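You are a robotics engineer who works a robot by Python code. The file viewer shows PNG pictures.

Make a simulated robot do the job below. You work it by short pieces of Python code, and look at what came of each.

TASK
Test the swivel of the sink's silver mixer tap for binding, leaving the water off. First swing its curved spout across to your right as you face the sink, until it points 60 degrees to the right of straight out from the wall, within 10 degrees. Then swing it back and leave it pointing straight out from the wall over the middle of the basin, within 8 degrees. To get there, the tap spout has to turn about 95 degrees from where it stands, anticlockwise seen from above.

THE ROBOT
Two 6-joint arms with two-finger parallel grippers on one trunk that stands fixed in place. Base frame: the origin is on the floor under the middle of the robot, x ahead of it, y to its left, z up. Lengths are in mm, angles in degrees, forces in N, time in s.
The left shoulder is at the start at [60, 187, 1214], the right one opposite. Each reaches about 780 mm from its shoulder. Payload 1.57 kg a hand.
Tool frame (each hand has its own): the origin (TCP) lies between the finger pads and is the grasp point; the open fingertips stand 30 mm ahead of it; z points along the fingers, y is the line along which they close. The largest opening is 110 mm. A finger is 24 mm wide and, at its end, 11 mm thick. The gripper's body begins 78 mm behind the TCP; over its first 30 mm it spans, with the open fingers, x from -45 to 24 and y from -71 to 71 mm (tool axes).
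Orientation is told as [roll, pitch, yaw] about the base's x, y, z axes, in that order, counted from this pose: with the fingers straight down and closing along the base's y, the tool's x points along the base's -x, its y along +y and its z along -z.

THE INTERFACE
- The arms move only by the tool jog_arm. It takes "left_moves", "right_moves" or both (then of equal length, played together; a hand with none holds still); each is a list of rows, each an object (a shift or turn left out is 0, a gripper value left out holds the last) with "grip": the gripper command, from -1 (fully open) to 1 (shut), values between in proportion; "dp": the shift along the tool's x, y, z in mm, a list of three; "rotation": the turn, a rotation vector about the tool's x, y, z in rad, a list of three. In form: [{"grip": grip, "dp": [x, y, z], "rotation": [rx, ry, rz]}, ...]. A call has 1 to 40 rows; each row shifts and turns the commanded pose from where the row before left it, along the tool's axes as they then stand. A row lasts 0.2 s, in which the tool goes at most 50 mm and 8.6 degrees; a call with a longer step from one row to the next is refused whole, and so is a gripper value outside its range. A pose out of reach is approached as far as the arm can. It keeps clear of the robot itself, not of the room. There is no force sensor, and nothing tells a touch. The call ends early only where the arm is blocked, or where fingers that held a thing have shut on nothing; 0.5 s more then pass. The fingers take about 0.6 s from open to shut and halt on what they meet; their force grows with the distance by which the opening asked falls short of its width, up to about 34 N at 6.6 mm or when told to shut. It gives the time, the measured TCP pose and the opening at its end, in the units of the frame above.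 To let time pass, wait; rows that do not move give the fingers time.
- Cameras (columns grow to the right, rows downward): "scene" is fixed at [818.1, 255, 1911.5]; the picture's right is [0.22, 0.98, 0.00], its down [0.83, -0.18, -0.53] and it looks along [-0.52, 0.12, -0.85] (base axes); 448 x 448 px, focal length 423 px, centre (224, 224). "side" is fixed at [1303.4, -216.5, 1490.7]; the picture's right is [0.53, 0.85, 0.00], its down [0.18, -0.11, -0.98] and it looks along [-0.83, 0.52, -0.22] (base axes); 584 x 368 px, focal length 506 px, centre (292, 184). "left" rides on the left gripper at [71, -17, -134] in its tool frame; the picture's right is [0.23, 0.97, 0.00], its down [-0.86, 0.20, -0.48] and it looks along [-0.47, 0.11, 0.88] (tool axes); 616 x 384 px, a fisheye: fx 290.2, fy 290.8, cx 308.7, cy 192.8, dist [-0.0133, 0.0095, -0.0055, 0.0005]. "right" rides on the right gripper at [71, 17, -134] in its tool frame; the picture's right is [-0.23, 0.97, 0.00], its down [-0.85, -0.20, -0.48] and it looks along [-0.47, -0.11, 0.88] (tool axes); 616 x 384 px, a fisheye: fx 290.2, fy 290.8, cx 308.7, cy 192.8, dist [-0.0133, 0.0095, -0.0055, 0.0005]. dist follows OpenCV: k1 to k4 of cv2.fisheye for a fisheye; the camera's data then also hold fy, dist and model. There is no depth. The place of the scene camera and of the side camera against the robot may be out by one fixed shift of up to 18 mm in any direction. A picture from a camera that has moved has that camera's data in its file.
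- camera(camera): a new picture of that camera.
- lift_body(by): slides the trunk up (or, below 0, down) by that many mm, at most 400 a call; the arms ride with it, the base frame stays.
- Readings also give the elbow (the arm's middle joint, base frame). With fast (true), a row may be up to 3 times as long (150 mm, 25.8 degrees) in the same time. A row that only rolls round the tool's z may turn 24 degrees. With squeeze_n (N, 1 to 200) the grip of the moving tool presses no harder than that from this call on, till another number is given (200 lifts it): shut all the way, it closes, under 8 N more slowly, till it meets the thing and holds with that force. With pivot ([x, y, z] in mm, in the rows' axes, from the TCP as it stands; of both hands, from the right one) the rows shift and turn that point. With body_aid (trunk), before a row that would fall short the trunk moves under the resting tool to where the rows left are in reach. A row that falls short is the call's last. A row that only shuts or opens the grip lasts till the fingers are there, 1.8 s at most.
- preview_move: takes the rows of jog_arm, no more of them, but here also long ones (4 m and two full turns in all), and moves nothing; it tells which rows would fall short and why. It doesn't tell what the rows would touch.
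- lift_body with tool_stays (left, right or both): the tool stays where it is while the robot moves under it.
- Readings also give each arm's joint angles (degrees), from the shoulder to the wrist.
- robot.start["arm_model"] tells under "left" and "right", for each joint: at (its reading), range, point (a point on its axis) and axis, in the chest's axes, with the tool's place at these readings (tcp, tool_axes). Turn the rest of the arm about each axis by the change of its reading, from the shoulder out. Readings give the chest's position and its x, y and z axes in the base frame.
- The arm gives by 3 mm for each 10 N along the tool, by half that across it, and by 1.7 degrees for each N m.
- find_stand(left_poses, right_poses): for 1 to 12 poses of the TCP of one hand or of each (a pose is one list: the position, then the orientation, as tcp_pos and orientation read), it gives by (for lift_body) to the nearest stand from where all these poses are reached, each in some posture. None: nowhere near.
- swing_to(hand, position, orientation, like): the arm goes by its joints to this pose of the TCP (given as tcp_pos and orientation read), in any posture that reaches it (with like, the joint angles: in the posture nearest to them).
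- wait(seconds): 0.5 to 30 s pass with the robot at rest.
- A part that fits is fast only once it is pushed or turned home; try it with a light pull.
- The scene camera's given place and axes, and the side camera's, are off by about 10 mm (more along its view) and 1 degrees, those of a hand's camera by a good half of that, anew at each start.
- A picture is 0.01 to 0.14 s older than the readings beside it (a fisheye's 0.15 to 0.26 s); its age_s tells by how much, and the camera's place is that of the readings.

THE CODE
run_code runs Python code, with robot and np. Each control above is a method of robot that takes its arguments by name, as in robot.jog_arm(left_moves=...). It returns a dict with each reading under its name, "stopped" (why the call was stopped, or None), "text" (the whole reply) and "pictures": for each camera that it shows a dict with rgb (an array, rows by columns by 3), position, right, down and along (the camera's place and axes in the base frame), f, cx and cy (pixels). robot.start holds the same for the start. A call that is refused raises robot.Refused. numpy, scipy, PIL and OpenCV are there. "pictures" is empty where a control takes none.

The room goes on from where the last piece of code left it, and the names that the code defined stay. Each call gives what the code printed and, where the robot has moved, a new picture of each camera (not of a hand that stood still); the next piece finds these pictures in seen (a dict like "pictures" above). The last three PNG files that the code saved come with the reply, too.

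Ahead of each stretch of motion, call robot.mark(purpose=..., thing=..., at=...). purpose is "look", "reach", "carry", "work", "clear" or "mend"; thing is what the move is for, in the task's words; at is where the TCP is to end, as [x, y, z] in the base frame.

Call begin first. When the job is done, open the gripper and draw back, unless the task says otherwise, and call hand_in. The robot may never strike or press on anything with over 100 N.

Request:
begin()

```text
The code runs in /workdir/runs/start0.
time: 0.0
left_tcp_pos: [141.3, 433.0, 1327.0]
left_orientation: [-0.1, 0.0, 0.0]
left_finger_gap: 110.0
left_joint angles: [71.6, -3.9, 0.0, 85.7, 0.0, 98.2, -71.6]
left_elbow: [65.6, 202.4, 1499.9]
right_tcp_pos: [275.6, 55.9, 1370.2]
right_orientation: [-0.1, 0.1, 0.0]
right_finger_gap: 109.9
right_joint angles: [-48.2, 15.3, 0.0, 50.8, 0.0, 113.9, 48.2]
right_elbow: [131.0, -106.1, 1483.3]
trunk travel left (down, up): [-742.0, 248.0]
chest position: [-0.9, 0.9, 1213.7]
chest axes: [[1.0, -0.0002, 0.0001], [0.0002, 1.0, -0.0011], [-0.0001, 0.0011, 1.0]]
at 0 s; pictures: scene, right, left, side
```

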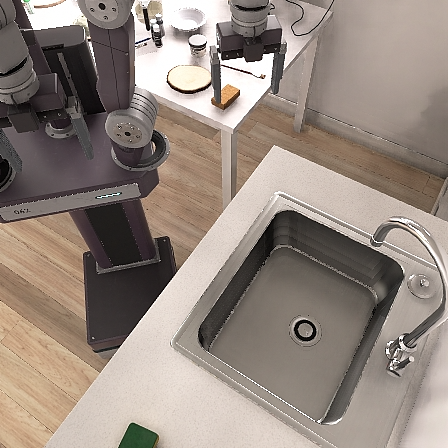

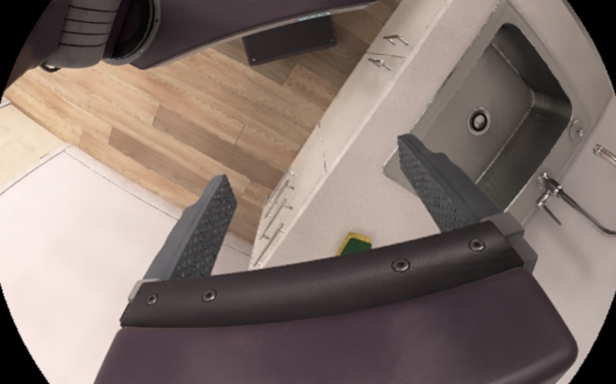

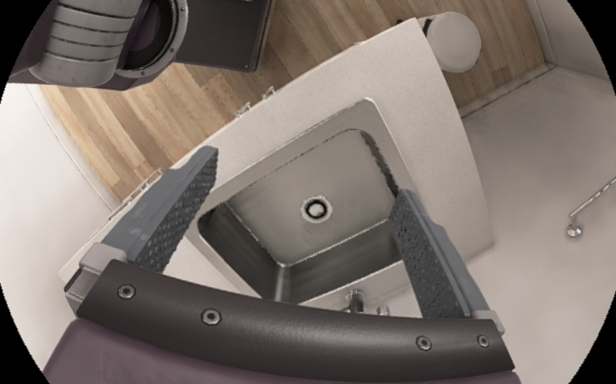

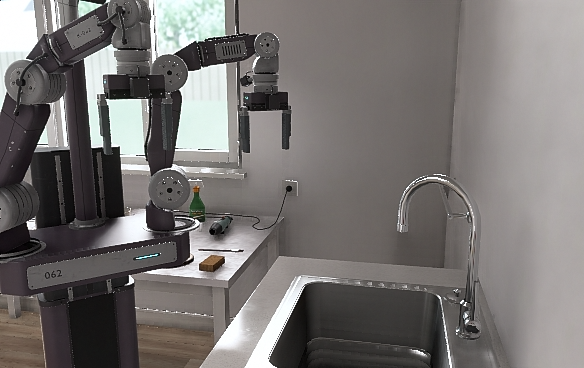

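```python
from PIL import Image
import cv2, json
st=robot.start
print(st.keys())
P0=st['pictures']
for k,v in P0.items():
    print(k,{a:b for a,b in v.items() if a!='rgb'})
print(st['arm_model'])
def crop(p,box,s,name):
    im=Image.fromarray(np.asarray(p['rgb']).astype(np.uint8)).crop(box)
    im=im.resize((im.width*s,im.height*s),Image.BICUBIC); im.save(name)
crop(P0['scene'],(320,190,448,400),6,'a.png')
crop(P0['side'],(380,160,520,360),6,'b.png')
crop(P0['right'],(480,100,616,260),6,'c.png')
```

```text
dict_keys(['stopped', 'text', 'time', 'left_tcp_pos', 'left_orientation', 'left_finger_gap', 'left_joint angles', 'left_elbow', 'right_tcp_pos', 'right_orientation', 'right_finger_gap', 'right_joint angles', 'right_elbow', 'trunk travel left (down, up)', 'chest position', 'chest axes', 'pictures', 'arm_model'])
scene {'position': array([ 818.1,  255. , 1911.5]), 'right': array([0.2182, 0.9759, 0.    ]), 'down': array([ 0.827 , -0.1849, -0.531 ]), 'along': array([-0.5182,  0.1159, -0.8474]), 'f': 422.9, 'cx': 224.0, 'cy': 224.0, 'age_s': 0.034}
right {'position': array([ 204.6,   72.9, 1503. ]), 'right': array([ 0.2276,  0.9737, -0.0012]), 'down': array([ 0.8553, -0.1993,  0.4782]), 'along': array([ 0.4655, -0.1098, -0.8782]), 'f': 290.2, 'cx': 308.7, 'cy': 192.8, 'fy': 290.8, 'dist': array([-0.0133,  0.0095, -0.0055,  0.0005]), 'model': 'fisheye', 'age_s': 0.249}
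left {'position': array([  70.5,  415.9, 1458.4]), 'right': array([-0.2252,  0.9743, -0.0015]), 'down': array([0.8553, 0.1983, 0.4786]), 'along': array([ 0.4666,  0.1064, -0.878 ]), 'f': 290.2, 'cx': 308.7, 'cy': 192.8, 'fy': 290.8, 'dist': array([-0.0133,  0.0095, -0.0055,  0.0005]), 'model': 'fisheye', 'age_s': 0.2}
side {'position': array([1303.4, -216.5, 1490.7]), 'right': array([0.5306, 0.8477, 0.    ]), 'down': array([ 0.1828, -0.1144, -0.9765]), 'along': array([-0.8277,  0.5181, -0.2157]), 'f': 505.5, 'cx': 292.0, 'cy': 184.0, 'age_s': 0.034}
{'left': {'at': [71.61, -3.92, 0.0, 85.68, 0.0, 98.24, -71.61], 'range': [[-129.0, 129.0], [-18.0, 155.0], [0.0, 0.0], [2.0, 147.0], [-164.0, 164.0], [-55.0, 115.0], [-172.0, 172.0]], 'point': [[60.1, 186.1, -99.5], [60.1, 186.0, 0.5], [58.3, 180.3, 86.0], [64.5, 198.8, 287.9], [88.1, 269.7, 332.5], [141.4, 430.2, 357.2], [141.4, 430.2, 287.2]], 'axis': [[0.0001, -0.0011, 1.0], [-0.949, 0.3154, 0.0004], [0.0, 0.0, 0.0], [-0.949, 0.3154, 0.0004], [-0.3122, -0.939, -0.1443], [-0.949, 0.3154, 0.0005], [0.0002, -0.0011, 1.0]], 'slides': [False, False, False, False, False, False, False], 'tcp': [141.4, 430.4, 114.2], 'tool_axes': [[-1.0, -0.0001, 0.0002], [-0.0001, 1.0, 0.0011], [-0.0002, 0.0011, -1.0]]}, 'right': {'at': [-48.21, 15.27, 0.0, 50.84, 0.0, 113.89, 48.23], 'range': [[-129.0, 129.0], [-18.0, 155.0], [0.0, 0.0], [2.0, 147.0], [-164.0, 164.0], [-55.0, 115.0], [-172.0, 172.0]], 'point': [[60.1, -188.6, -99.9], [60.1, -188.8, 0.1], [75.1, -172.0, 82.8], [131.7, -108.9, 267.0], [171.7, -64.3, 330.2], [275.8, 52.2, 399.5], [275.8, 52.2, 329.5]], 'axis': [[-0.0001, 0.0011, -1.0], [-0.7456, 0.6663, 0.0008], [0.0, 0.0, 0.0], [-0.7456, 0.6663, 0.0008], [0.6093, 0.6813, 0.4058], [-0.7456, 0.6664, 0.0008], [0.0, 0.0011, -1.0]], 'slides':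 [False, False, False, False, False, False, False], 'tcp': [275.8, 52.4, 156.5], 'tool_axes': [[-1.0, 0.0002, 0.0], [0.0002, 1.0, 0.0011], [0.0, 0.0011, -1.0]]}}
at 0 s; pictures: a.png, b.png, c.png
```

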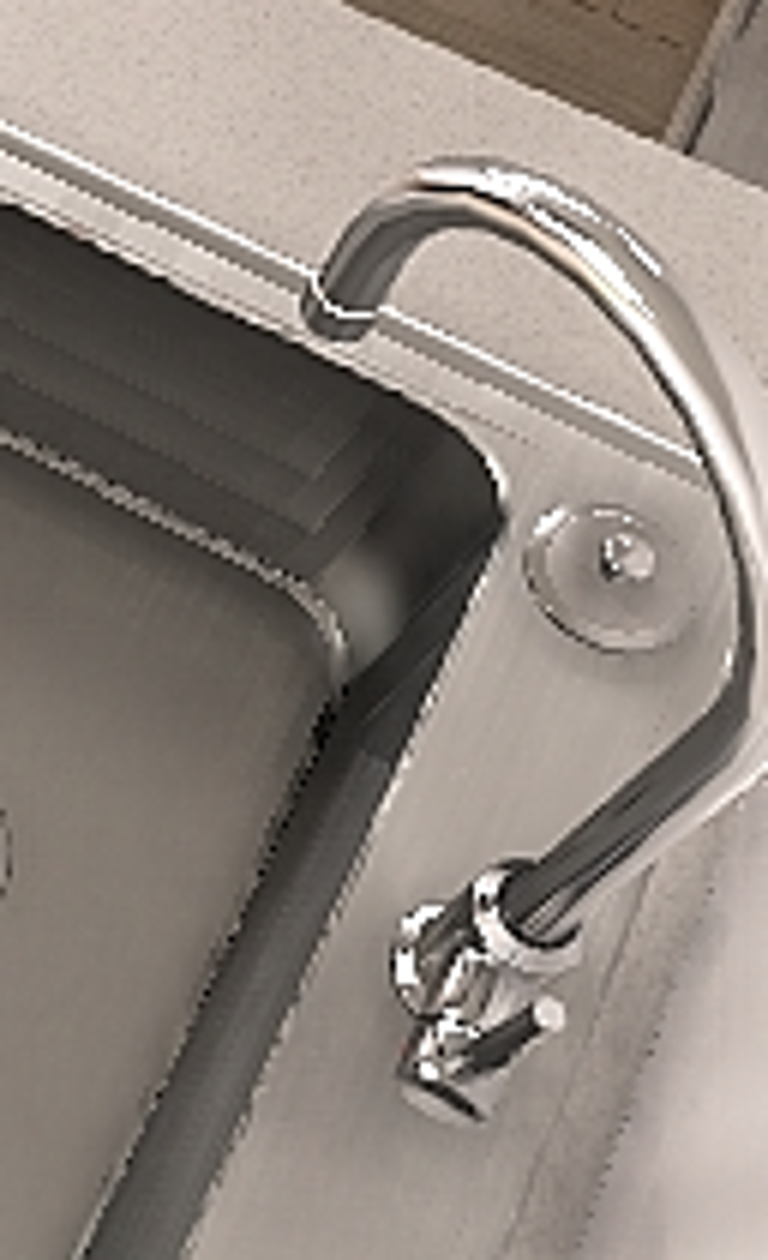

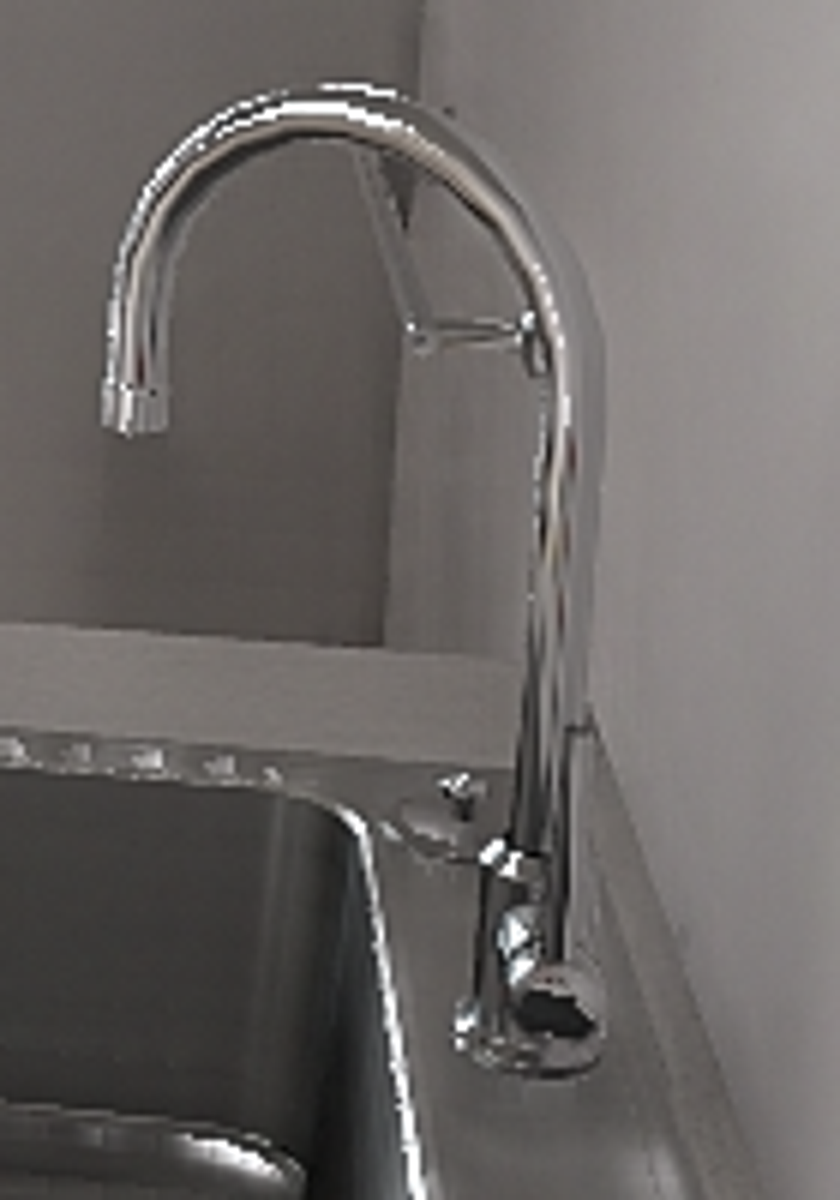

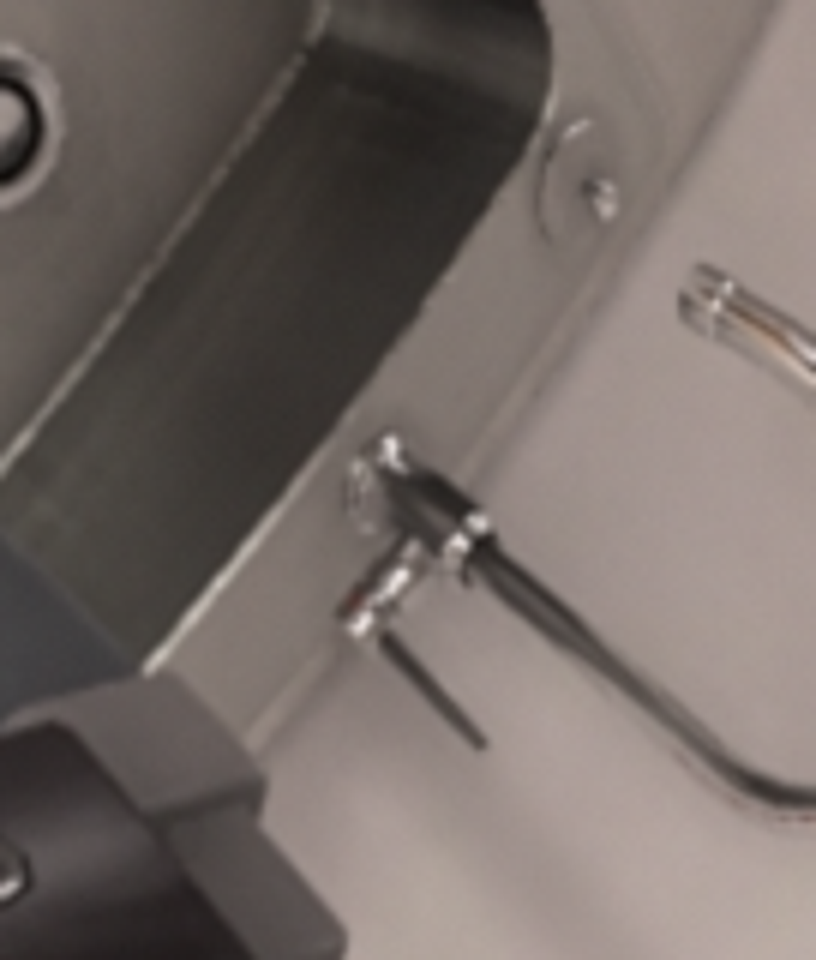

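```python
def ray(p,u,v):
    if p.get('model')=='fisheye':
        K=np.array([[p['f'],0,p['cx']],[0,p['fy'],p['cy']],[0,0,1.]])
        xd=(u-p['cx'])/p['f']; yd=(v-p['cy'])/p['fy']
        td=np.hypot(xd,yd); k=p['dist']; t=td
        for i in range(20):
            t=td/(1+k[0]*t**2+k[1]*t**4+k[2]*t**6+k[3]*t**8)
        c=np.array([np.sin(t)*xd/td,np.sin(t)*yd/td,np.cos(t)])
    else:
        c=np.array([(u-p['cx'])/p['f'],(v-p['cy'])/p['f'],1.])
    d=c[0]*np.array(p['right'])+c[1]*np.array(p['down'])+c[2]*np.array(p['along'])
    return np.array(p['position'],float),d/np.linalg.norm(d)
def proj(p,X):
    d=np.array(X,float)-p['position']
    c=np.array([d@p['right'],d@p['down'],d@p['along']])
    if p.get('model')=='fisheye':
        r=np.hypot(c[0],c[1]); t=np.arctan2(r,c[2]); k=p['dist']
        td=t*(1+k[0]*t**2+k[1]*t**4+k[2]*t**6+k[3]*t**8)
        return np.array([p['cx']+p['f']*td*c[0]/r,p['cy']+p['fy']*td*c[1]/r])
    return np.array([p['cx']+p['f']*c[0]/c[2],p['cy']+p['f']*c[1]/c[2]])
def tri(obs):
    A=np.zeros((3,3));b=np.zeros(3)
    R=[ray(p,*uv) for p,uv in obs]
    for o,d in R:
        M=np.eye(3)-np.outer(d,d);A+=M;b+=M@o
    X=np.linalg.solve(A,b)
    return X.round(1),[round(float(np.linalg.norm(np.cross(X-o,d))),1) for o,d in R]
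def onz(p,uv,z):
    o,d=ray(p,*uv); return o+d*(z-o[2])/d[2]
S,D,R_,L_=P0['scene'],P0['side'],P0['right'],P0['left']
def un(x,y,box,s): return (box[0]+x/s,box[1]+y/s)
a=lambda x,y:un(x,y,(320,190),6); b=lambda x,y:un(x,y,(380,160),6); c=lambda x,y:un(x,y,(480,100),6)
print('tip',tri([(S,a(335,318)),(D,b(134,428))]),tri([(S,a(335,318)),(D,b(134,428)),(R_,c(690,292))]))
print('base',tri([(S,a(455,962)),(D,b(528,1040))]),tri([(S,a(455,962)),(D,b(528,1040)),(R_,c(380,485))]))
print('collar',tri([(S,a(528,915)),(D,b(540,860))]),tri([(S,a(528,915)),(D,b(540,860)),(R_,c(472,545))]))
print('lever top',tri([(S,a(547,1015)),(D,b(580,728))]),tri([(S,a(547,1015)),(D,b(580,728)),(R_,c(483,745))]))
print('knob',tri([(S,a(628,556)),(D,b(462,787))]),tri([(S,a(628,556)),(D,b(462,787)),(R_,c(601,200))]))
print('drain',tri([(S,(305,330)),(L_,(316.5,209)),(R_,(479,121))]))
crop(S,(130,130,448,448),4,'a.png')
crop(L_,(150,0,530,340),3,'b.png')
crop(D,(190,220,540,368),4,'c.png')
```

```text
tip (array([ 435. ,  669.1, 1103.3]), [14.3, 14.3]) (array([ 445.2,  658.9, 1109.6]), [16.4, 14.5, 6.9])
base (array([625.8, 702.6, 904.4]), [13.7, 13.7]) (array([633.4, 691.1, 912.1]), [17.1, 13.0, 8.7])
collar (array([628.6, 699.9, 981.3]), [15.3, 15.3]) (array([632.1, 693.9, 983. ]), [17.2, 14.4, 6.6])
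lever top (array([ 676.5,  651.5, 1063.5]), [14.8, 14.8]) (array([ 679.4,  646. , 1063.1]), [17.2, 13.5, 8.0])
knob (array([484.5, 835.6, 922.8]), [17.4, 17.4]) (array([493.6, 823.4, 929.9]), [19.7, 17.0, 8.2])
drain (array([495.9, 546.9, 734.5]), [15.4, 10.9, 10.1])
at 0 s; pictures: a.png, b.png, c.png
```

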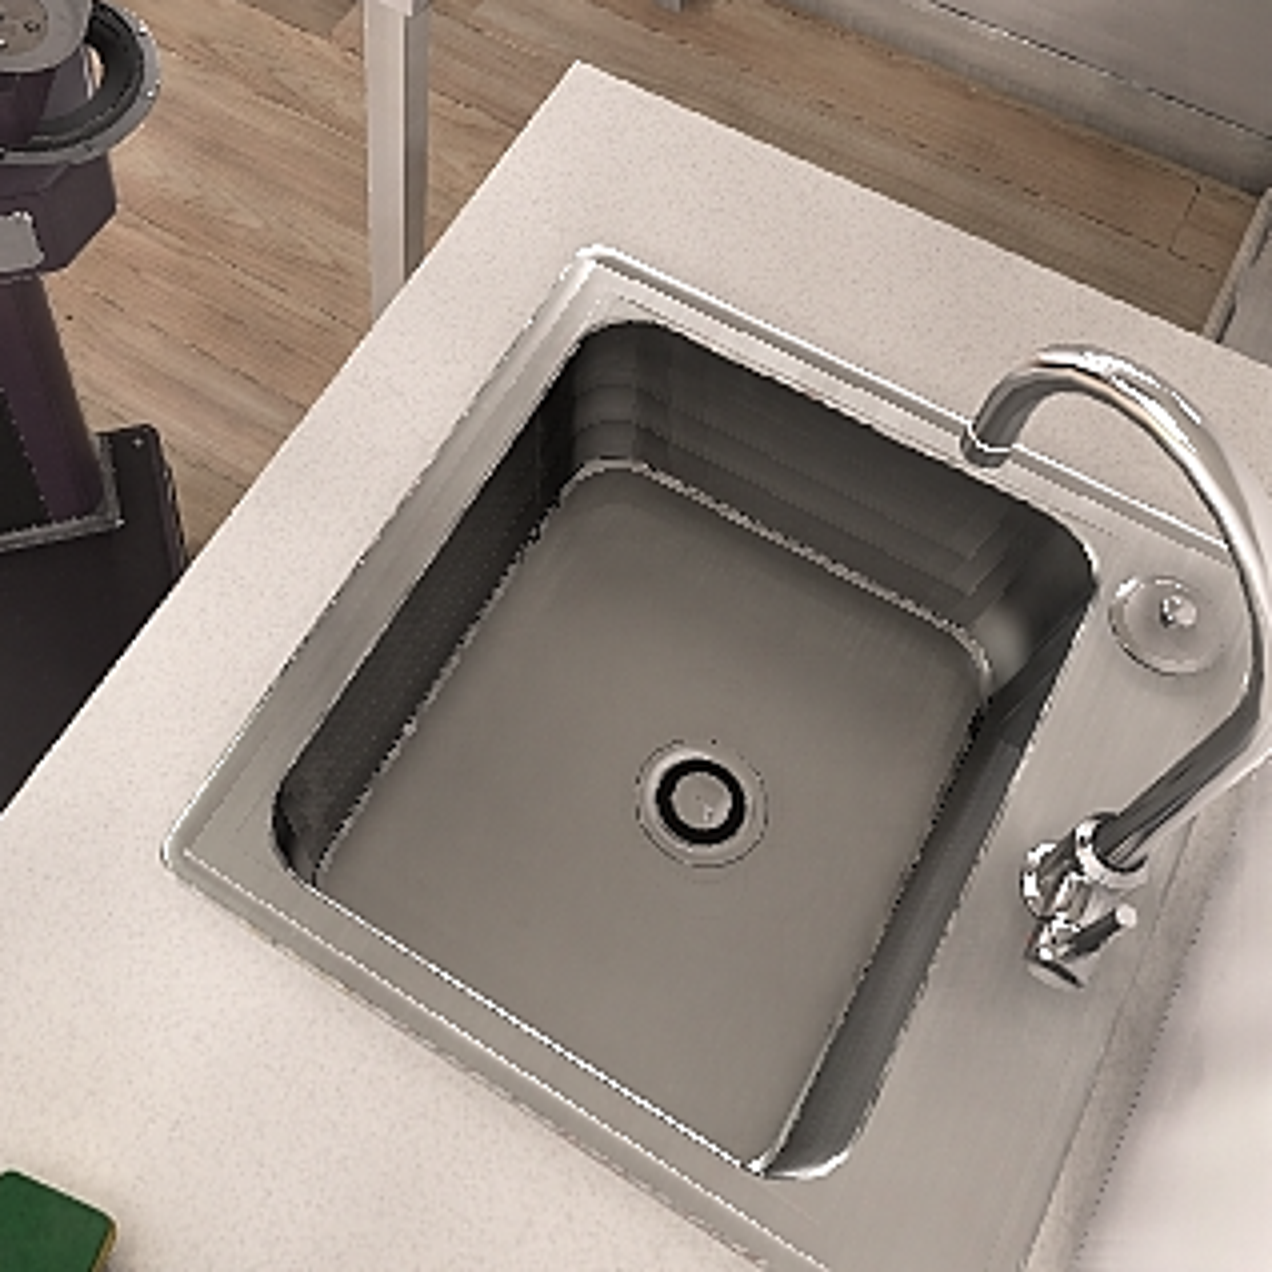

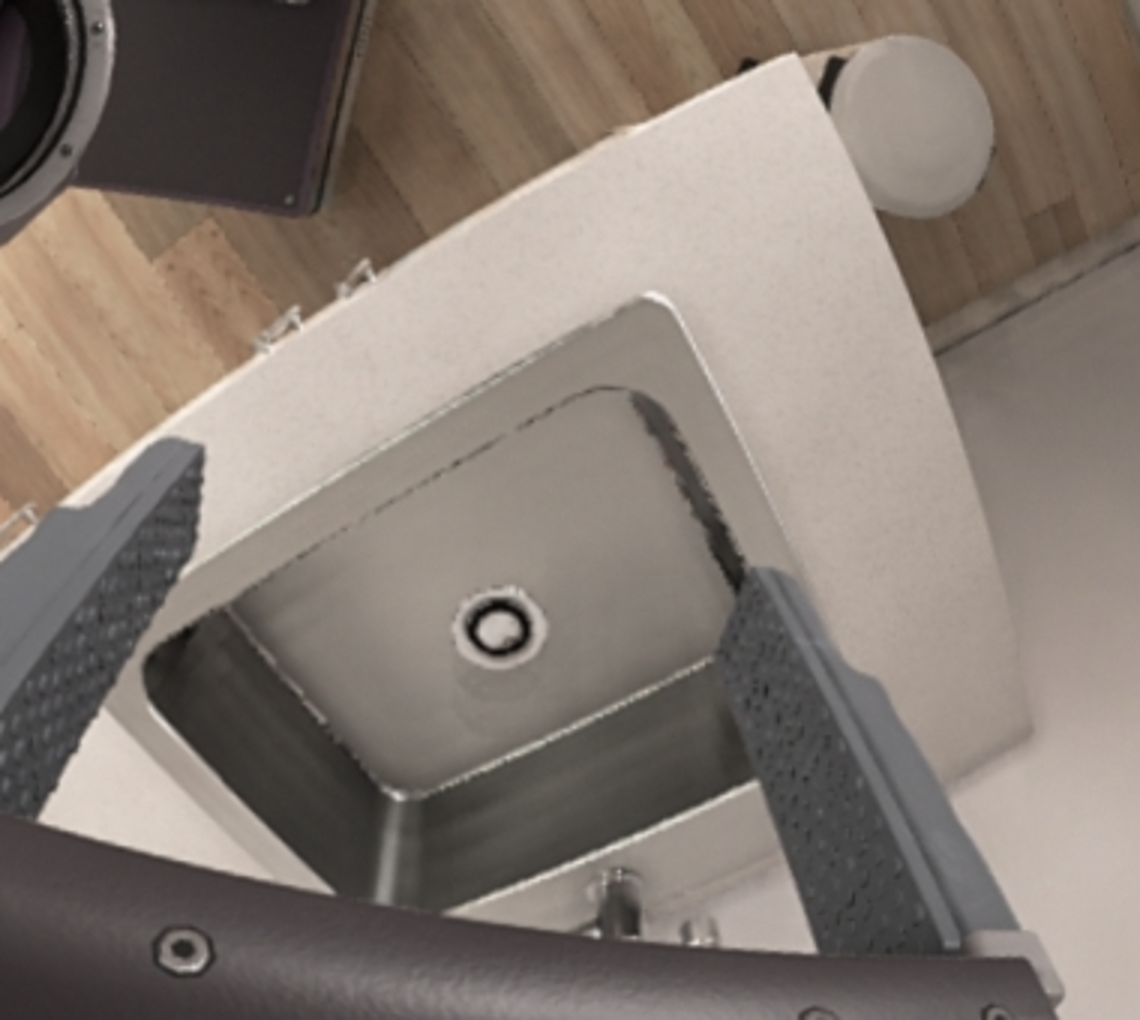

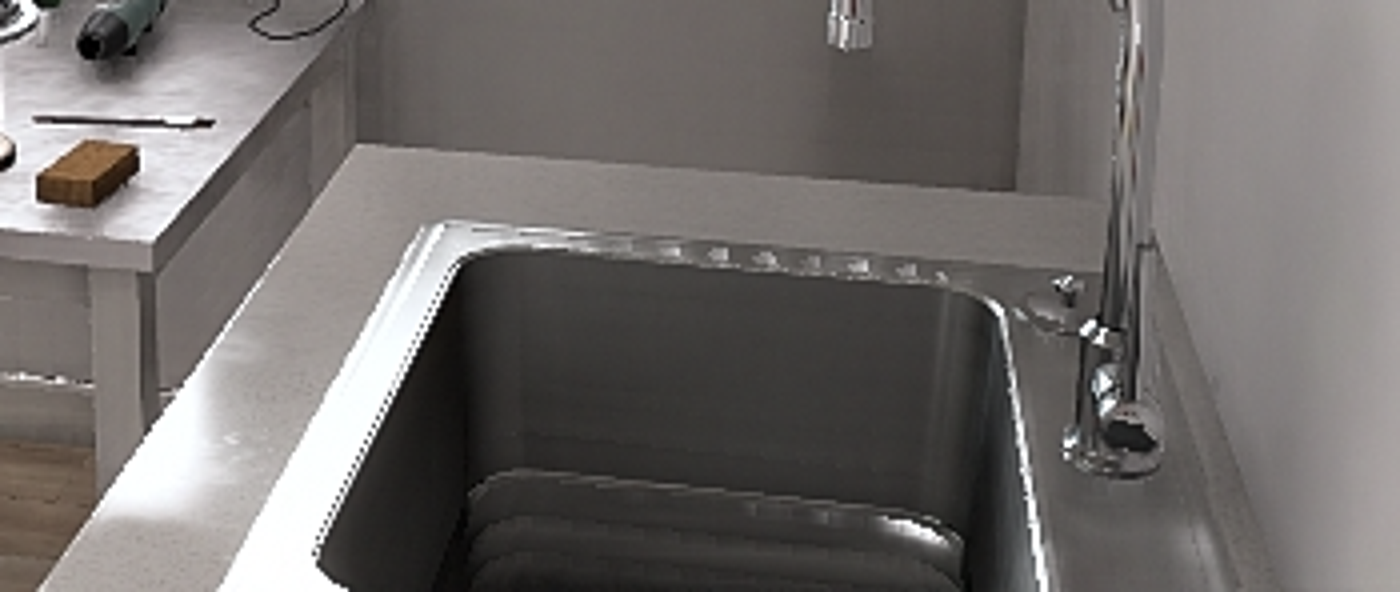

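```python
crop(S,(195,0,305,120),8,'a.png')
crop(D,(85,60,305,170),6,'b.png')
crop(R_,(300,0,616,280),4,'c.png')
for nm,t in (('L',st['left_tcp_pos']),('R',st['right_tcp_pos'])):
    for s in (-1,1):
        X=np.array(t)+[0,s*60.5,-30]
        print(nm,s,proj(S,X).round(1),proj(D,X).round(1),proj(L_ if nm=='L' else R_,X).round(1))
```

```text
L -1 [208.2 102.1] [246.7 149. ] [214.1 151.5]
L 1 [264.   93.5] [286.6 145.5] [400.4 190.8]
R -1 [ 10.2 168. ] [105.8 150.8] [218.9 190.2]
R 1 [ 80.8 156.5] [166.  146.2] [403.8 151. ]
at 0 s; pictures: a.png, b.png, c.png
```

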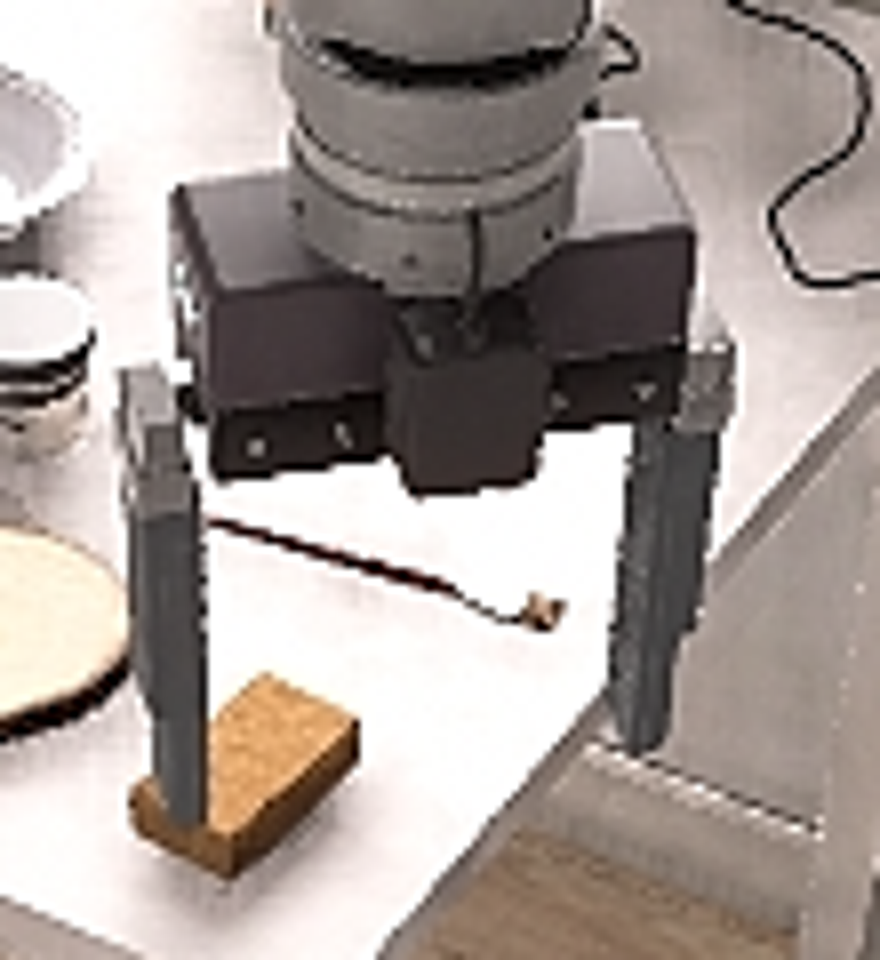

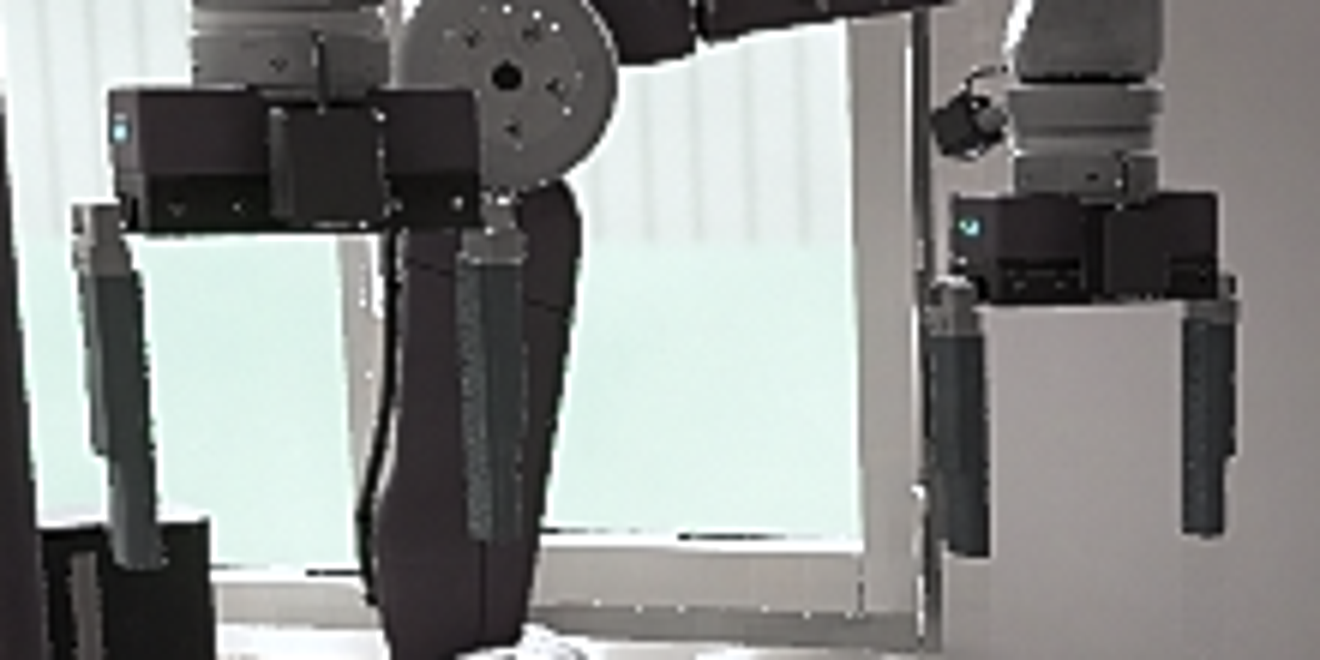

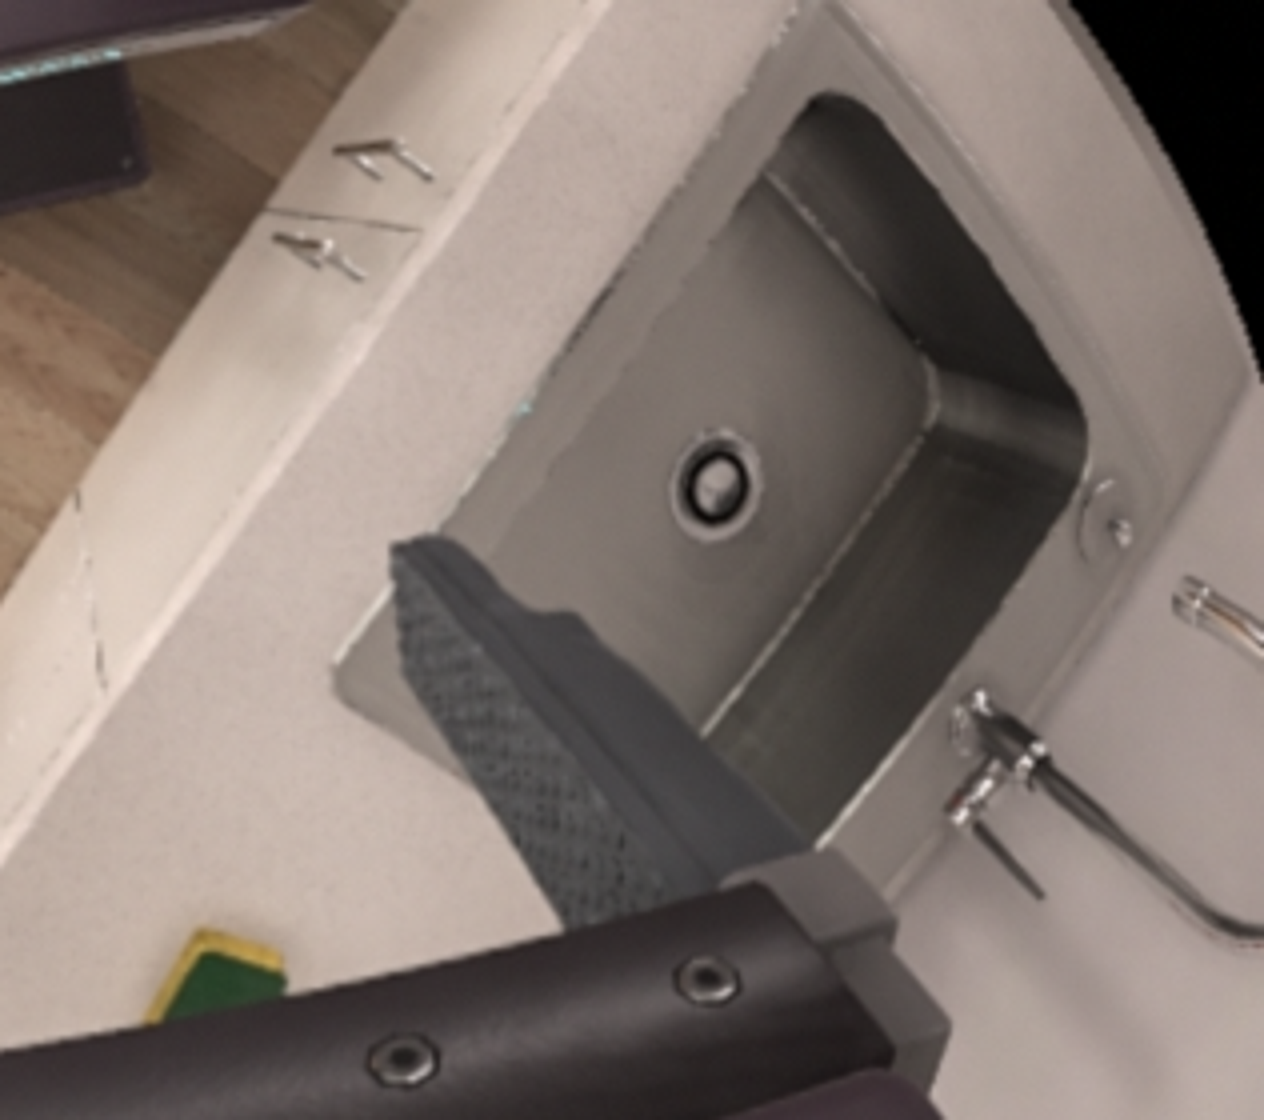

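```python
from scipy.optimize import least_squares
from scipy.spatial.transform import Rotation as Rot
s4=lambda x,y:un(x,y,(130,130),4); l3=lambda x,y:un(x,y,(150,0),3); d4=lambda x,y:un(x,y,(190,220),4); r4=lambda x,y:un(x,y,(300,0),4)
cams={'S':S,'D':D,'R':R_,'L':L_}
def adj(p,x):
    q=dict(p); Rm=Rot.from_rotvec(np.radians(x[3:6])).as_matrix()
    q['position']=p['position']+x[:3]
    for k in('right','down','along'): q[k]=Rm@p[k]
    return q
feat={
'tip':{'S':a(335,318),'D':b(134,428),'R':c(690,292)},
'base':{'S':a(455,962),'D':b(528,1040),'R':c(380,485),'L':l3(617,885)},
'collar':{'S':a(528,915),'D':b(540,860),'R':c(472,545)},
'lever':{'S':a(547,1015),'D':b(580,728),'R':c(483,745)},
'knob':{'S':a(628,556),'D':b(462,787),'R':c(601,200)},
'drain':{'S':s4(701,801),'L':l3(498,627),'R':r4(716,486)},
'cFL':{'S':s4(578,60),'L':l3(796,52),'D':d4(357,144)},
'cBL':{'L':l3(1031,735),'R':r4(1255,372)},
'sFR':{'S':s4(160,862),'R':r4(330,680)},
'sFL':{'S':s4(590,243),'L':l3(660,290),'D':d4(430,220)},
}
Lt=np.array(st['left_tcp_pos']);Rt=np.array(st['right_tcp_pos'])
known=[('S',Lt+[9,-60.5,-30],(218.5,103.3)),('S',Lt+[9,60.5,-30],(275.6,93.8)),
('D',Rt+[0,-60.5,-30],(108,154.5)),('D',Rt+[0,60.5,-30],(167.5,150)),('D',Lt+[0,-60.5,-30],(246.3,152.5)),('D',Lt+[0,60.5,-30],(285.5,149.2)),
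('S',Rt+[9,60.5,-30],(90.5,158.5))]
lines={'front':(0,[('S',s4(0,812)),('S',s4(578,60)),('S',s4(300,420)),('L',l3(796,52)),('L',l3(200,402)),('D',d4(40,590)),('D',d4(357,144)),('R',r4(612,0)),('R',r4(0,868))]),
'left':(1,[('S',s4(578,60)),('S',s4(1200,332)),('L',l3(796,52)),('L',l3(935,355)),('D',d4(357,144)),('D',d4(1015,191))])}
names=list(feat)
X0=np.concatenate([np.zeros(24)]+[tri([(cams[k],uv) for k,uv in feat[n].items()])[0] for n in names]+[[900,45,0,0]])
def res(x):
    C={k:adj(cams[k],x[6*i:6*i+6]) for i,k in enumerate('SDRL')}
    r=[]
    for i,k in enumerate('SDRL'):
        sp,sr=(12,0.8) if k in 'SD' else (3.5,0.4)
        r+=list(x[6*i:6*i+3]/sp)+list(x[6*i+3:6*i+6]/sr)
    for j,n in enumerate(names):
        for k,uv in feat[n].items(): r+=list((proj(C[k],x[24+3*j:27+3*j])-uv)/0.8)
    for k,X,uv in known: r+=list((proj(C[k],X)-uv)/1.0)
    h,th,o0,o1=x[-4:]; n=np.array([np.cos(np.radians(th)),np.sin(np.radians(th)),0]); t=np.array([-n[1],n[0],0])
    for nm,(w,pts) in lines.items():
        for k,uv in pts:
            X=onz(C[k],uv,h); r.append(((X@n-o0) if w==0 else (X@t-o1))/3)
    return np.array(r)
sol=least_squares(res,X0,loss='soft_l1');x=sol.x
print(sol.cost,x[:24].reshape(4,6).round(2))
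F={n:x[24+3*j:27+3*j] for j,n in enumerate(names)}
for n in F: print(n,F[n].round(1))
print(x[-4:]); print(np.abs(res(x)).max())
C={k:adj(cams[k],x[6*i:6*i+6]) for i,k in enumerate('SDRL')}; camx={k:x[6*i:6*i+6] for i,k in enumerate('SDRL')}
v=F['tip']-F['collar'];print(np.hypot(*v[:2]),np.degrees(np.arctan2(v[1],v[0]))%360)
v=F['drain']-F['collar'];print(np.hypot(*v[:2]),np.degrees(np.arctan2(v[1],v[0]))%360)
crop(S,(0,80,120,200),7,'a.png')
```

```text
10.789091357115652 [[ -2.92 -10.09 -14.87  -0.63   0.55   0.16]
 [  8.86 -13.51  -4.04   0.21   0.68  -0.43]
 [ -0.84  -3.1    3.14   0.04  -0.05  -0.02]
 [ -0.76  -1.6   -3.09  -0.34   0.34   0.28]]
tip [ 446.   644.4 1116.1]
base [631.6 676.5 917.3]
collar [630.6 678.9 988.3]
lever [ 677.7  632.5 1067.5]
knob [493.4 806.3 937.5]
drain [487.7 531.7 744.1]
cFL [-49.6 584.8 913.2]
cBL [380.6 998.3 934.9]
sFR [500.5 173.  911.2]
sFL [126.3 542.3 915.8]
[913.2339513   45.19341122 378.94675537 448.24963791]
2.3110142865871808
187.76990564584776 190.58357157824375
205.1364150765531 225.860911566146
at 0 s; pictures: a.png
```

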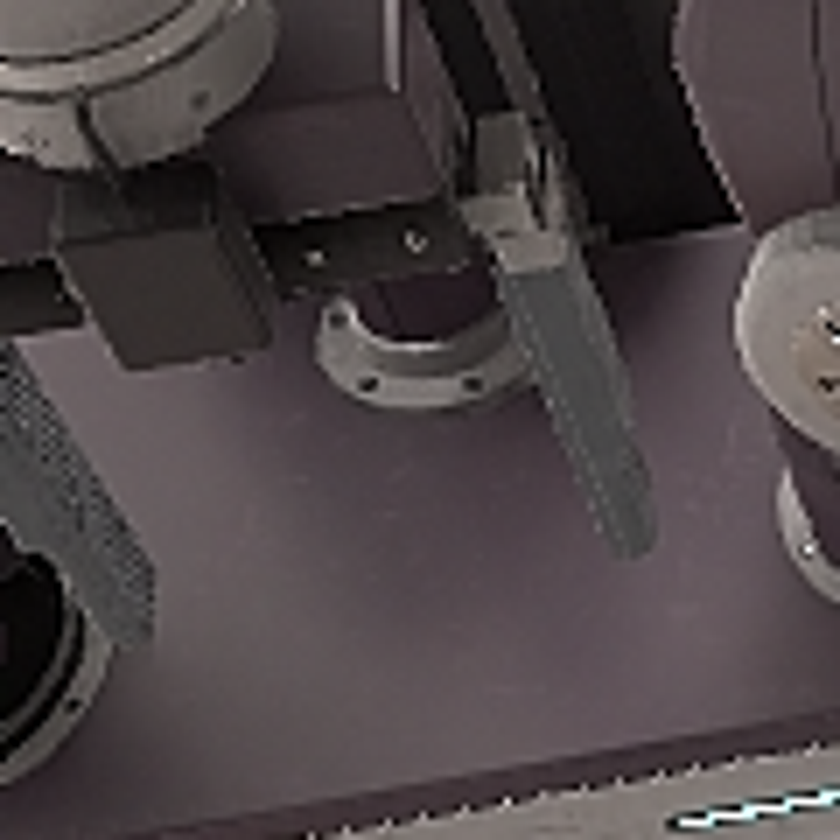

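```python
known[-1]=('S',Rt+[9,60.5,-30],(90.7,160)); known.append(('S',Rt+[9,-60.5,-30],(19.3,172.6)))
sol=least_squares(res,x,loss='soft_l1');x=sol.x
F={n:x[24+3*j:27+3*j] for j,n in enumerate(names)}
C={k:adj(cams[k],x[6*i:6*i+6]) for i,k in enumerate('SDRL')}; camx={k:x[6*i:6*i+6] for i,k in enumerate('SDRL')}
print(sol.cost,{n:F[n].round(1) for n in('tip','base','collar','lever')},x[-4:])
AX=(F['base'][:2]+F['collar'][:2])/2
v=F['tip'][:2]-AX; RAD=np.hypot(*v); A0=np.degrees(np.arctan2(v[1],v[0]))%360; print(AX,RAD,A0)
u=np.array([*v/RAD,0]); nn=np.array([-u[1],u[0],0])
for px in [(134,430),(101,405),(168,405),(135,382),(107,360),(166,360),(138,320),(145,260),(175,190),(240,135),(335,85),(335,138),(450,150),(540,240),(578,350),(570,500),(560,700)]:
    o,d=ray(C['D'],*b(*px)); t=((np.array([*AX,0])-o)@nn)/(d@nn); X=o+t*d
    print(px,round((X[:2]-AX)@u[:2],1),round(X[2],1))
am=st['arm_model']['left']
def fk(q,chest=np.array(st['chest position'])):
    Rm=np.eye(3);T=np.zeros(3);pts=[]
    for i in range(7):
        p=np.array(am['point'][i]);pts.append(Rm@p+T+chest)
        ax=np.array(am['axis'][i])
        if np.linalg.norm(ax)<.5: continue
        Ri=Rot.from_rotvec(ax/np.linalg.norm(ax)*np.radians(q[i]-am['at'][i])).as_matrix()
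        T=T+Rm@(p-Ri@p);Rm=Rm@Ri
    return Rm@np.array(am['tcp'])+T+chest,Rm@np.array(am['tool_axes']).T,pts
R0=np.diag([-1.,1,-1])
def Rof(o): return Rot.from_euler('xyz',o,degrees=True).as_matrix()@R0
def ik(p,Rm,q0):
    idx=[0,1,3,4,5,6]
    def f(z):
        q=np.zeros(7);q[idx]=z;P,Q,_=fk(q)
        return np.r_[P-p,300*Rot.from_matrix(Q@Rm.T).as_rotvec()]
    s=least_squares(f,np.array(q0,float)[idx]);q=np.zeros(7);q[idx]=s.x
    return q,np.linalg.norm(s.fun)
def tipat(A,z): return np.array([AX[0]+RAD*np.cos(np.radians(A)),AX[1]+RAD*np.sin(np.radians(A)),z])
print(Rof([0,-70,20]).round(2))
for dn in (15,20,25):
    print('down',dn)
    q=[65,40,0,90,60,-45,-60]
    Rm=Rof([0,-(90-dn),22]);q,e=ik(tipat(A0,1148)-85*Rm[:,2],Rm,q);print('pre',q.round(0),round(e,1))
    for A in np.linspace(A0,285.3,7):
        hd=22+(A-A0)/95*38
        q,e=ik(tipat(A,1148),Rof([0,-(90-dn),hd]),q);print(round(A),round(hd),q.round(0),round(e,1),fk(q)[2][3].round(0))
```

```text
10.876816985137504 {'tip': array([ 446.4,  643.3, 1116.1]), 'base': array([632.1, 674.7, 917.7]), 'collar': array([631.1, 677.2, 988.6]), 'lever': array([ 678. ,  630.9, 1067.7])} [913.52880915  45.07926922 378.28998689 447.43273898]
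[631.58717499 675.9371107 ] 188.0661808615842 189.9854378136166
(134, 430) 188.9 1115.0
(101, 405) 205.7 1122.0
(168, 405) 173.0 1129.2
(135, 382) 189.4 1135.4
(107, 360) 203.6 1141.9
(166, 360) 174.9 1147.8
(138, 320) 189.2 1161.8
(145, 260) 187.1 1187.5
(175, 190) 174.2 1218.8
(240, 135) 145.3 1245.6
(335, 85) 104.5 1271.2
(335, 138) 103.3 1250.7
(450, 150) 55.0 1253.4
(540, 240) 17.1 1225.7
(578, 350) -0.5 1187.9
(570, 500) -1.6 1131.3
(560, 700) -3.4 1054.1
[[-0.32 -0.34  0.88]
 [-0.12  0.94  0.32]
 [-0.94  0.   -0.34]]
down 15
pre [  75.   35.    0.  114.  116.   58. -151.] 0.0
190 22 [  65.   46.    0.   97.  121.   51. -148.] 0.0 [ 154.  393. 1391.]
206 28 [  56.   39.    0.  113.  144.   51. -163.] 0.0 [ 173.  358. 1416.]
222 35 [  44.   36.    0.  119.  168.   51. -175.] 0.0 [ 201.  323. 1425.]
238 41 [  31.   38.    0.  116.  193.   49. -186.] 0.0 [ 232.  290. 1420.]
254 47 [  21.   43.    0.  104.  217.   46. -200.] 0.0 [ 263.  264. 1402.]
269 54 [  14.   52.    0.   83.  240.   45. -219.] 0.0 [ 296.  248. 1365.]
285 60 [  12.   67.    0.   50.  266.   46. -247.] 0.0 [ 330.  243. 1294.]
down 20
pre [  73.   32.    0.  111.  110.   51. -143.] 0.0
190 22 [  65.   43.    0.   96.  115.   45. -141.] 0.0 [ 154.  386. 1399.]
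206 28 [  56.   36.    0.  111.  140.   42. -158.] 0.0 [ 170.  350. 1424.]
222 35 [  44.   34.    0.  117.  167.   41. -173.] 0.0 [ 194.  315. 1434.]
238 41 [  31.   35.    0.  114.  195.   40. -188.] 0.0 [ 223.  285. 1429.]
254 47 [  21.   41.    0.  102.  222.   38. -206.] 0.0 [ 256.  263. 1410.]
269 54 [  15.   50.    0.   81.  249.   39. -228.] 0.0 [ 291.  249. 1372.]
285 60 [  12.   66.    0.   46.  276.   45. -257.] 0.0 [ 328.  245. 1298.]
down 25
pre [  72.   29.    0.  108.  101.   45. -133.] 0.0
190 22 [  64.   42.    0.   93.  106.   39. -132.] 0.0 [ 154.  380. 1405.]
206 28 [  55.   35.    0.  108.  133.   34. -151.] 0.0 [ 167.  343. 1431.]
222 35 [  44.   32.    0.  114.  165.   32. -171.] 0.0 [ 188.  309. 1440.]
238 41 [  31.   33.    0.  111.  198.   30. -191.] 0.0 [ 217.  282. 1435.]
254 47 [  22.   39.    0.   99.  230.   31. -215.] 0.0 [ 250.  262. 1416.]
269 54 [  16.   49.    0.   78.  260.   35. -240.] 0.0 [ 288.  251. 1377.]
285 60 [  13.   67.    0.   41.  288.   44. -270.] 0.0 [ 328.  248. 1296.]
at 0 s; pictures: none, as the robot has not moved
```

```python
DN=20; H0=22; ZG=1151
Rg=Rof([0,-(90-DN),H0]); pre=tipat(A0,ZG)-95*Rg[:,2]
qp,e=ik(pre,Rg,[73,32,0,111,-70,-51,37]);print(pre,qp.round(1),e)
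def spout(A):
    u=np.array([np.cos(np.radians(A)),np.sin(np.radians(A)),0]);o=np.array([*AX,0]);z=np.array([0,0,1.])
    P=[o+z*h for h in np.arange(915,1167,8)]+[o+u*RAD/2*(1-np.cos(t))+z*(1167+RAD/2*np.sin(t)) for t in np.linspace(0,np.pi,40)]+[o+u*RAD+z*h for h in np.linspace(1167,1116,8)]
    return np.array(P)
SP=spout(A0);q0=np.array(st['left_joint angles'])
for t in np.linspace(0,1,11):
    P,Q,pts=fk(q0+(qp-q0)*t)
    cl=min(np.linalg.norm(SP-(P+Q@[0,s*60,30]),axis=1).min() for s in(-1,1))
    print(round(t,1),P.round(0),round(cl))
```

```text
[ 363.59940436  609.88540464 1183.49191362] [ 74.6  29.8   0.  112.9 -71.9 -51.8  37.9] 1.596223143497166e-10
0.0 [ 141.  431. 1328.] 361
0.1 [ 129.  499. 1305.] 356
0.2 [ 121.  561. 1290.] 341
0.3 [ 120.  618. 1281.] 317
0.4 [ 131.  665. 1274.] 295
0.5 [ 156.  700. 1266.] 268
0.6 [ 193.  720. 1254.] 230
0.7 [ 238.  722. 1237.] 178
0.8 [ 286.  703. 1218.] 118
0.9 [ 330.  665. 1198.] 66
1.0 [ 364.  610. 1183.] 86
at 0 s; pictures: none, as the robot has not moved
```

```python
robot.mark(purpose="reach",thing="tap spout",at=[float(v) for v in tipat(A0,ZG).round(0)])
r=robot.swing_to(hand="left",position=[float(v) for v in pre],orientation=[0,-(90-DN),H0],like=[float(v) for v in qp])
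print(r['text'])
```

```text
time: 3.9
left_tcp_pos: [364.2, 609.3, 1184.3]
left_orientation: [-0.2, -69.8, 22.2]
left_finger_gap: 110.0
left_joint angles: [74.7, 28.9, 0.0, 113.4, -72.3, -51.6, 38.3]
left_elbow: [104.5, 347.8, 1451.0]
right_tcp_pos: [276.1, 55.6, 1370.6]
right_orientation: [-0.1, 0.1, 0.0]
right_finger_gap: 109.9
right_joint angles: [-48.1, 15.2, 0.0, 50.8, 0.0, 114.0, 48.1]
right_elbow: [131.8, -107.0, 1482.4]
trunk travel left (down, up): [-742.0, 248.0]
chest position: [0.2, 1.5, 1212.9]
chest axes: [[1.0, 0.0, -0.0002], [0.0, 1.0, -0.0017], [0.0002, 0.0017, 1.0]]
at 4 s; pictures: scene, left, side
```

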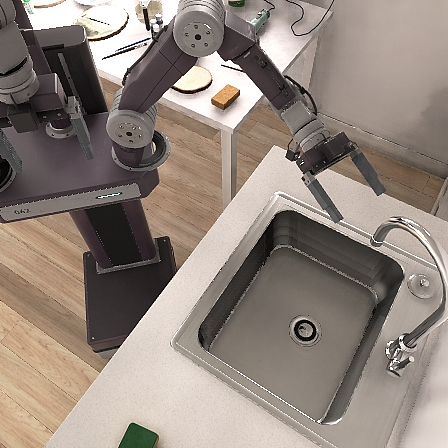

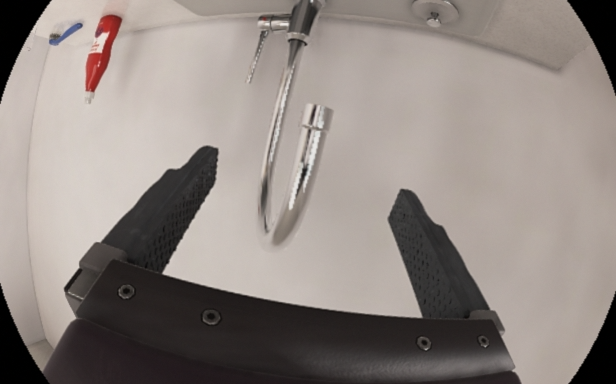

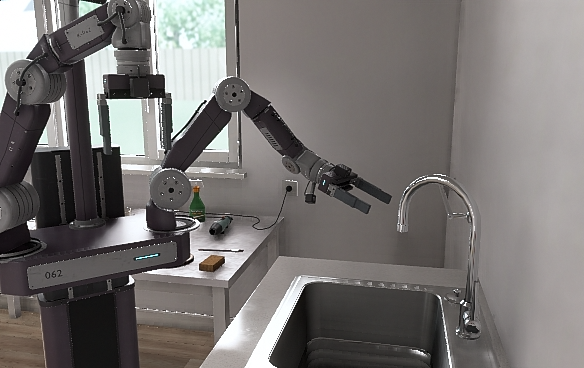

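```python
P1=dict(seen); r1=r
L1=P1['left']
print({k:v for k,v in L1.items() if k!='rgb'})
for n in('tip','collar','lever','knob','cBL'): print(n,proj(L1,F[n]).round(1))
T1=np.array(r['left_tcp_pos']);Q1=Rof(r['left_orientation'])
for s in(-1,1):
    X=T1+Q1@[0,s*60.5,30];print(s,proj(C['S'],X).round(1),proj(C['D'],X).round(1))
crop(L1,(220,0,470,260),5,'a.png')
crop(P1['scene'],(290,130,420,260),8,'b.png')
crop(P1['side'],(310,160,430,245),10,'c.png')
```

```text
{'position': array([ 231.2,  537.4, 1162.9]), 'right': array([-0.4359,  0.874 , -0.2145]), 'down': array([-0.2173,  0.1291,  0.9675]), 'along': array([0.8733, 0.4683, 0.1337]), 'f': 290.2, 'cx': 308.7, 'cy': 192.8, 'fy': 290.8, 'dist': array([-0.0133,  0.0095, -0.0055,  0.0005]), 'model': 'fisheye', 'age_s': 0.227}
tip [319.4  98. ]
collar [298.9  34.8]
lever [249.3  78.9]
knob [429.6  18.4]
cBL [549.9  71. ]
-1 [340.1 222.6] [369.8 210.3]
1 [382.7 194.8] [391.  200.6]
at 4 s; pictures: a.png, b.png, c.png
```

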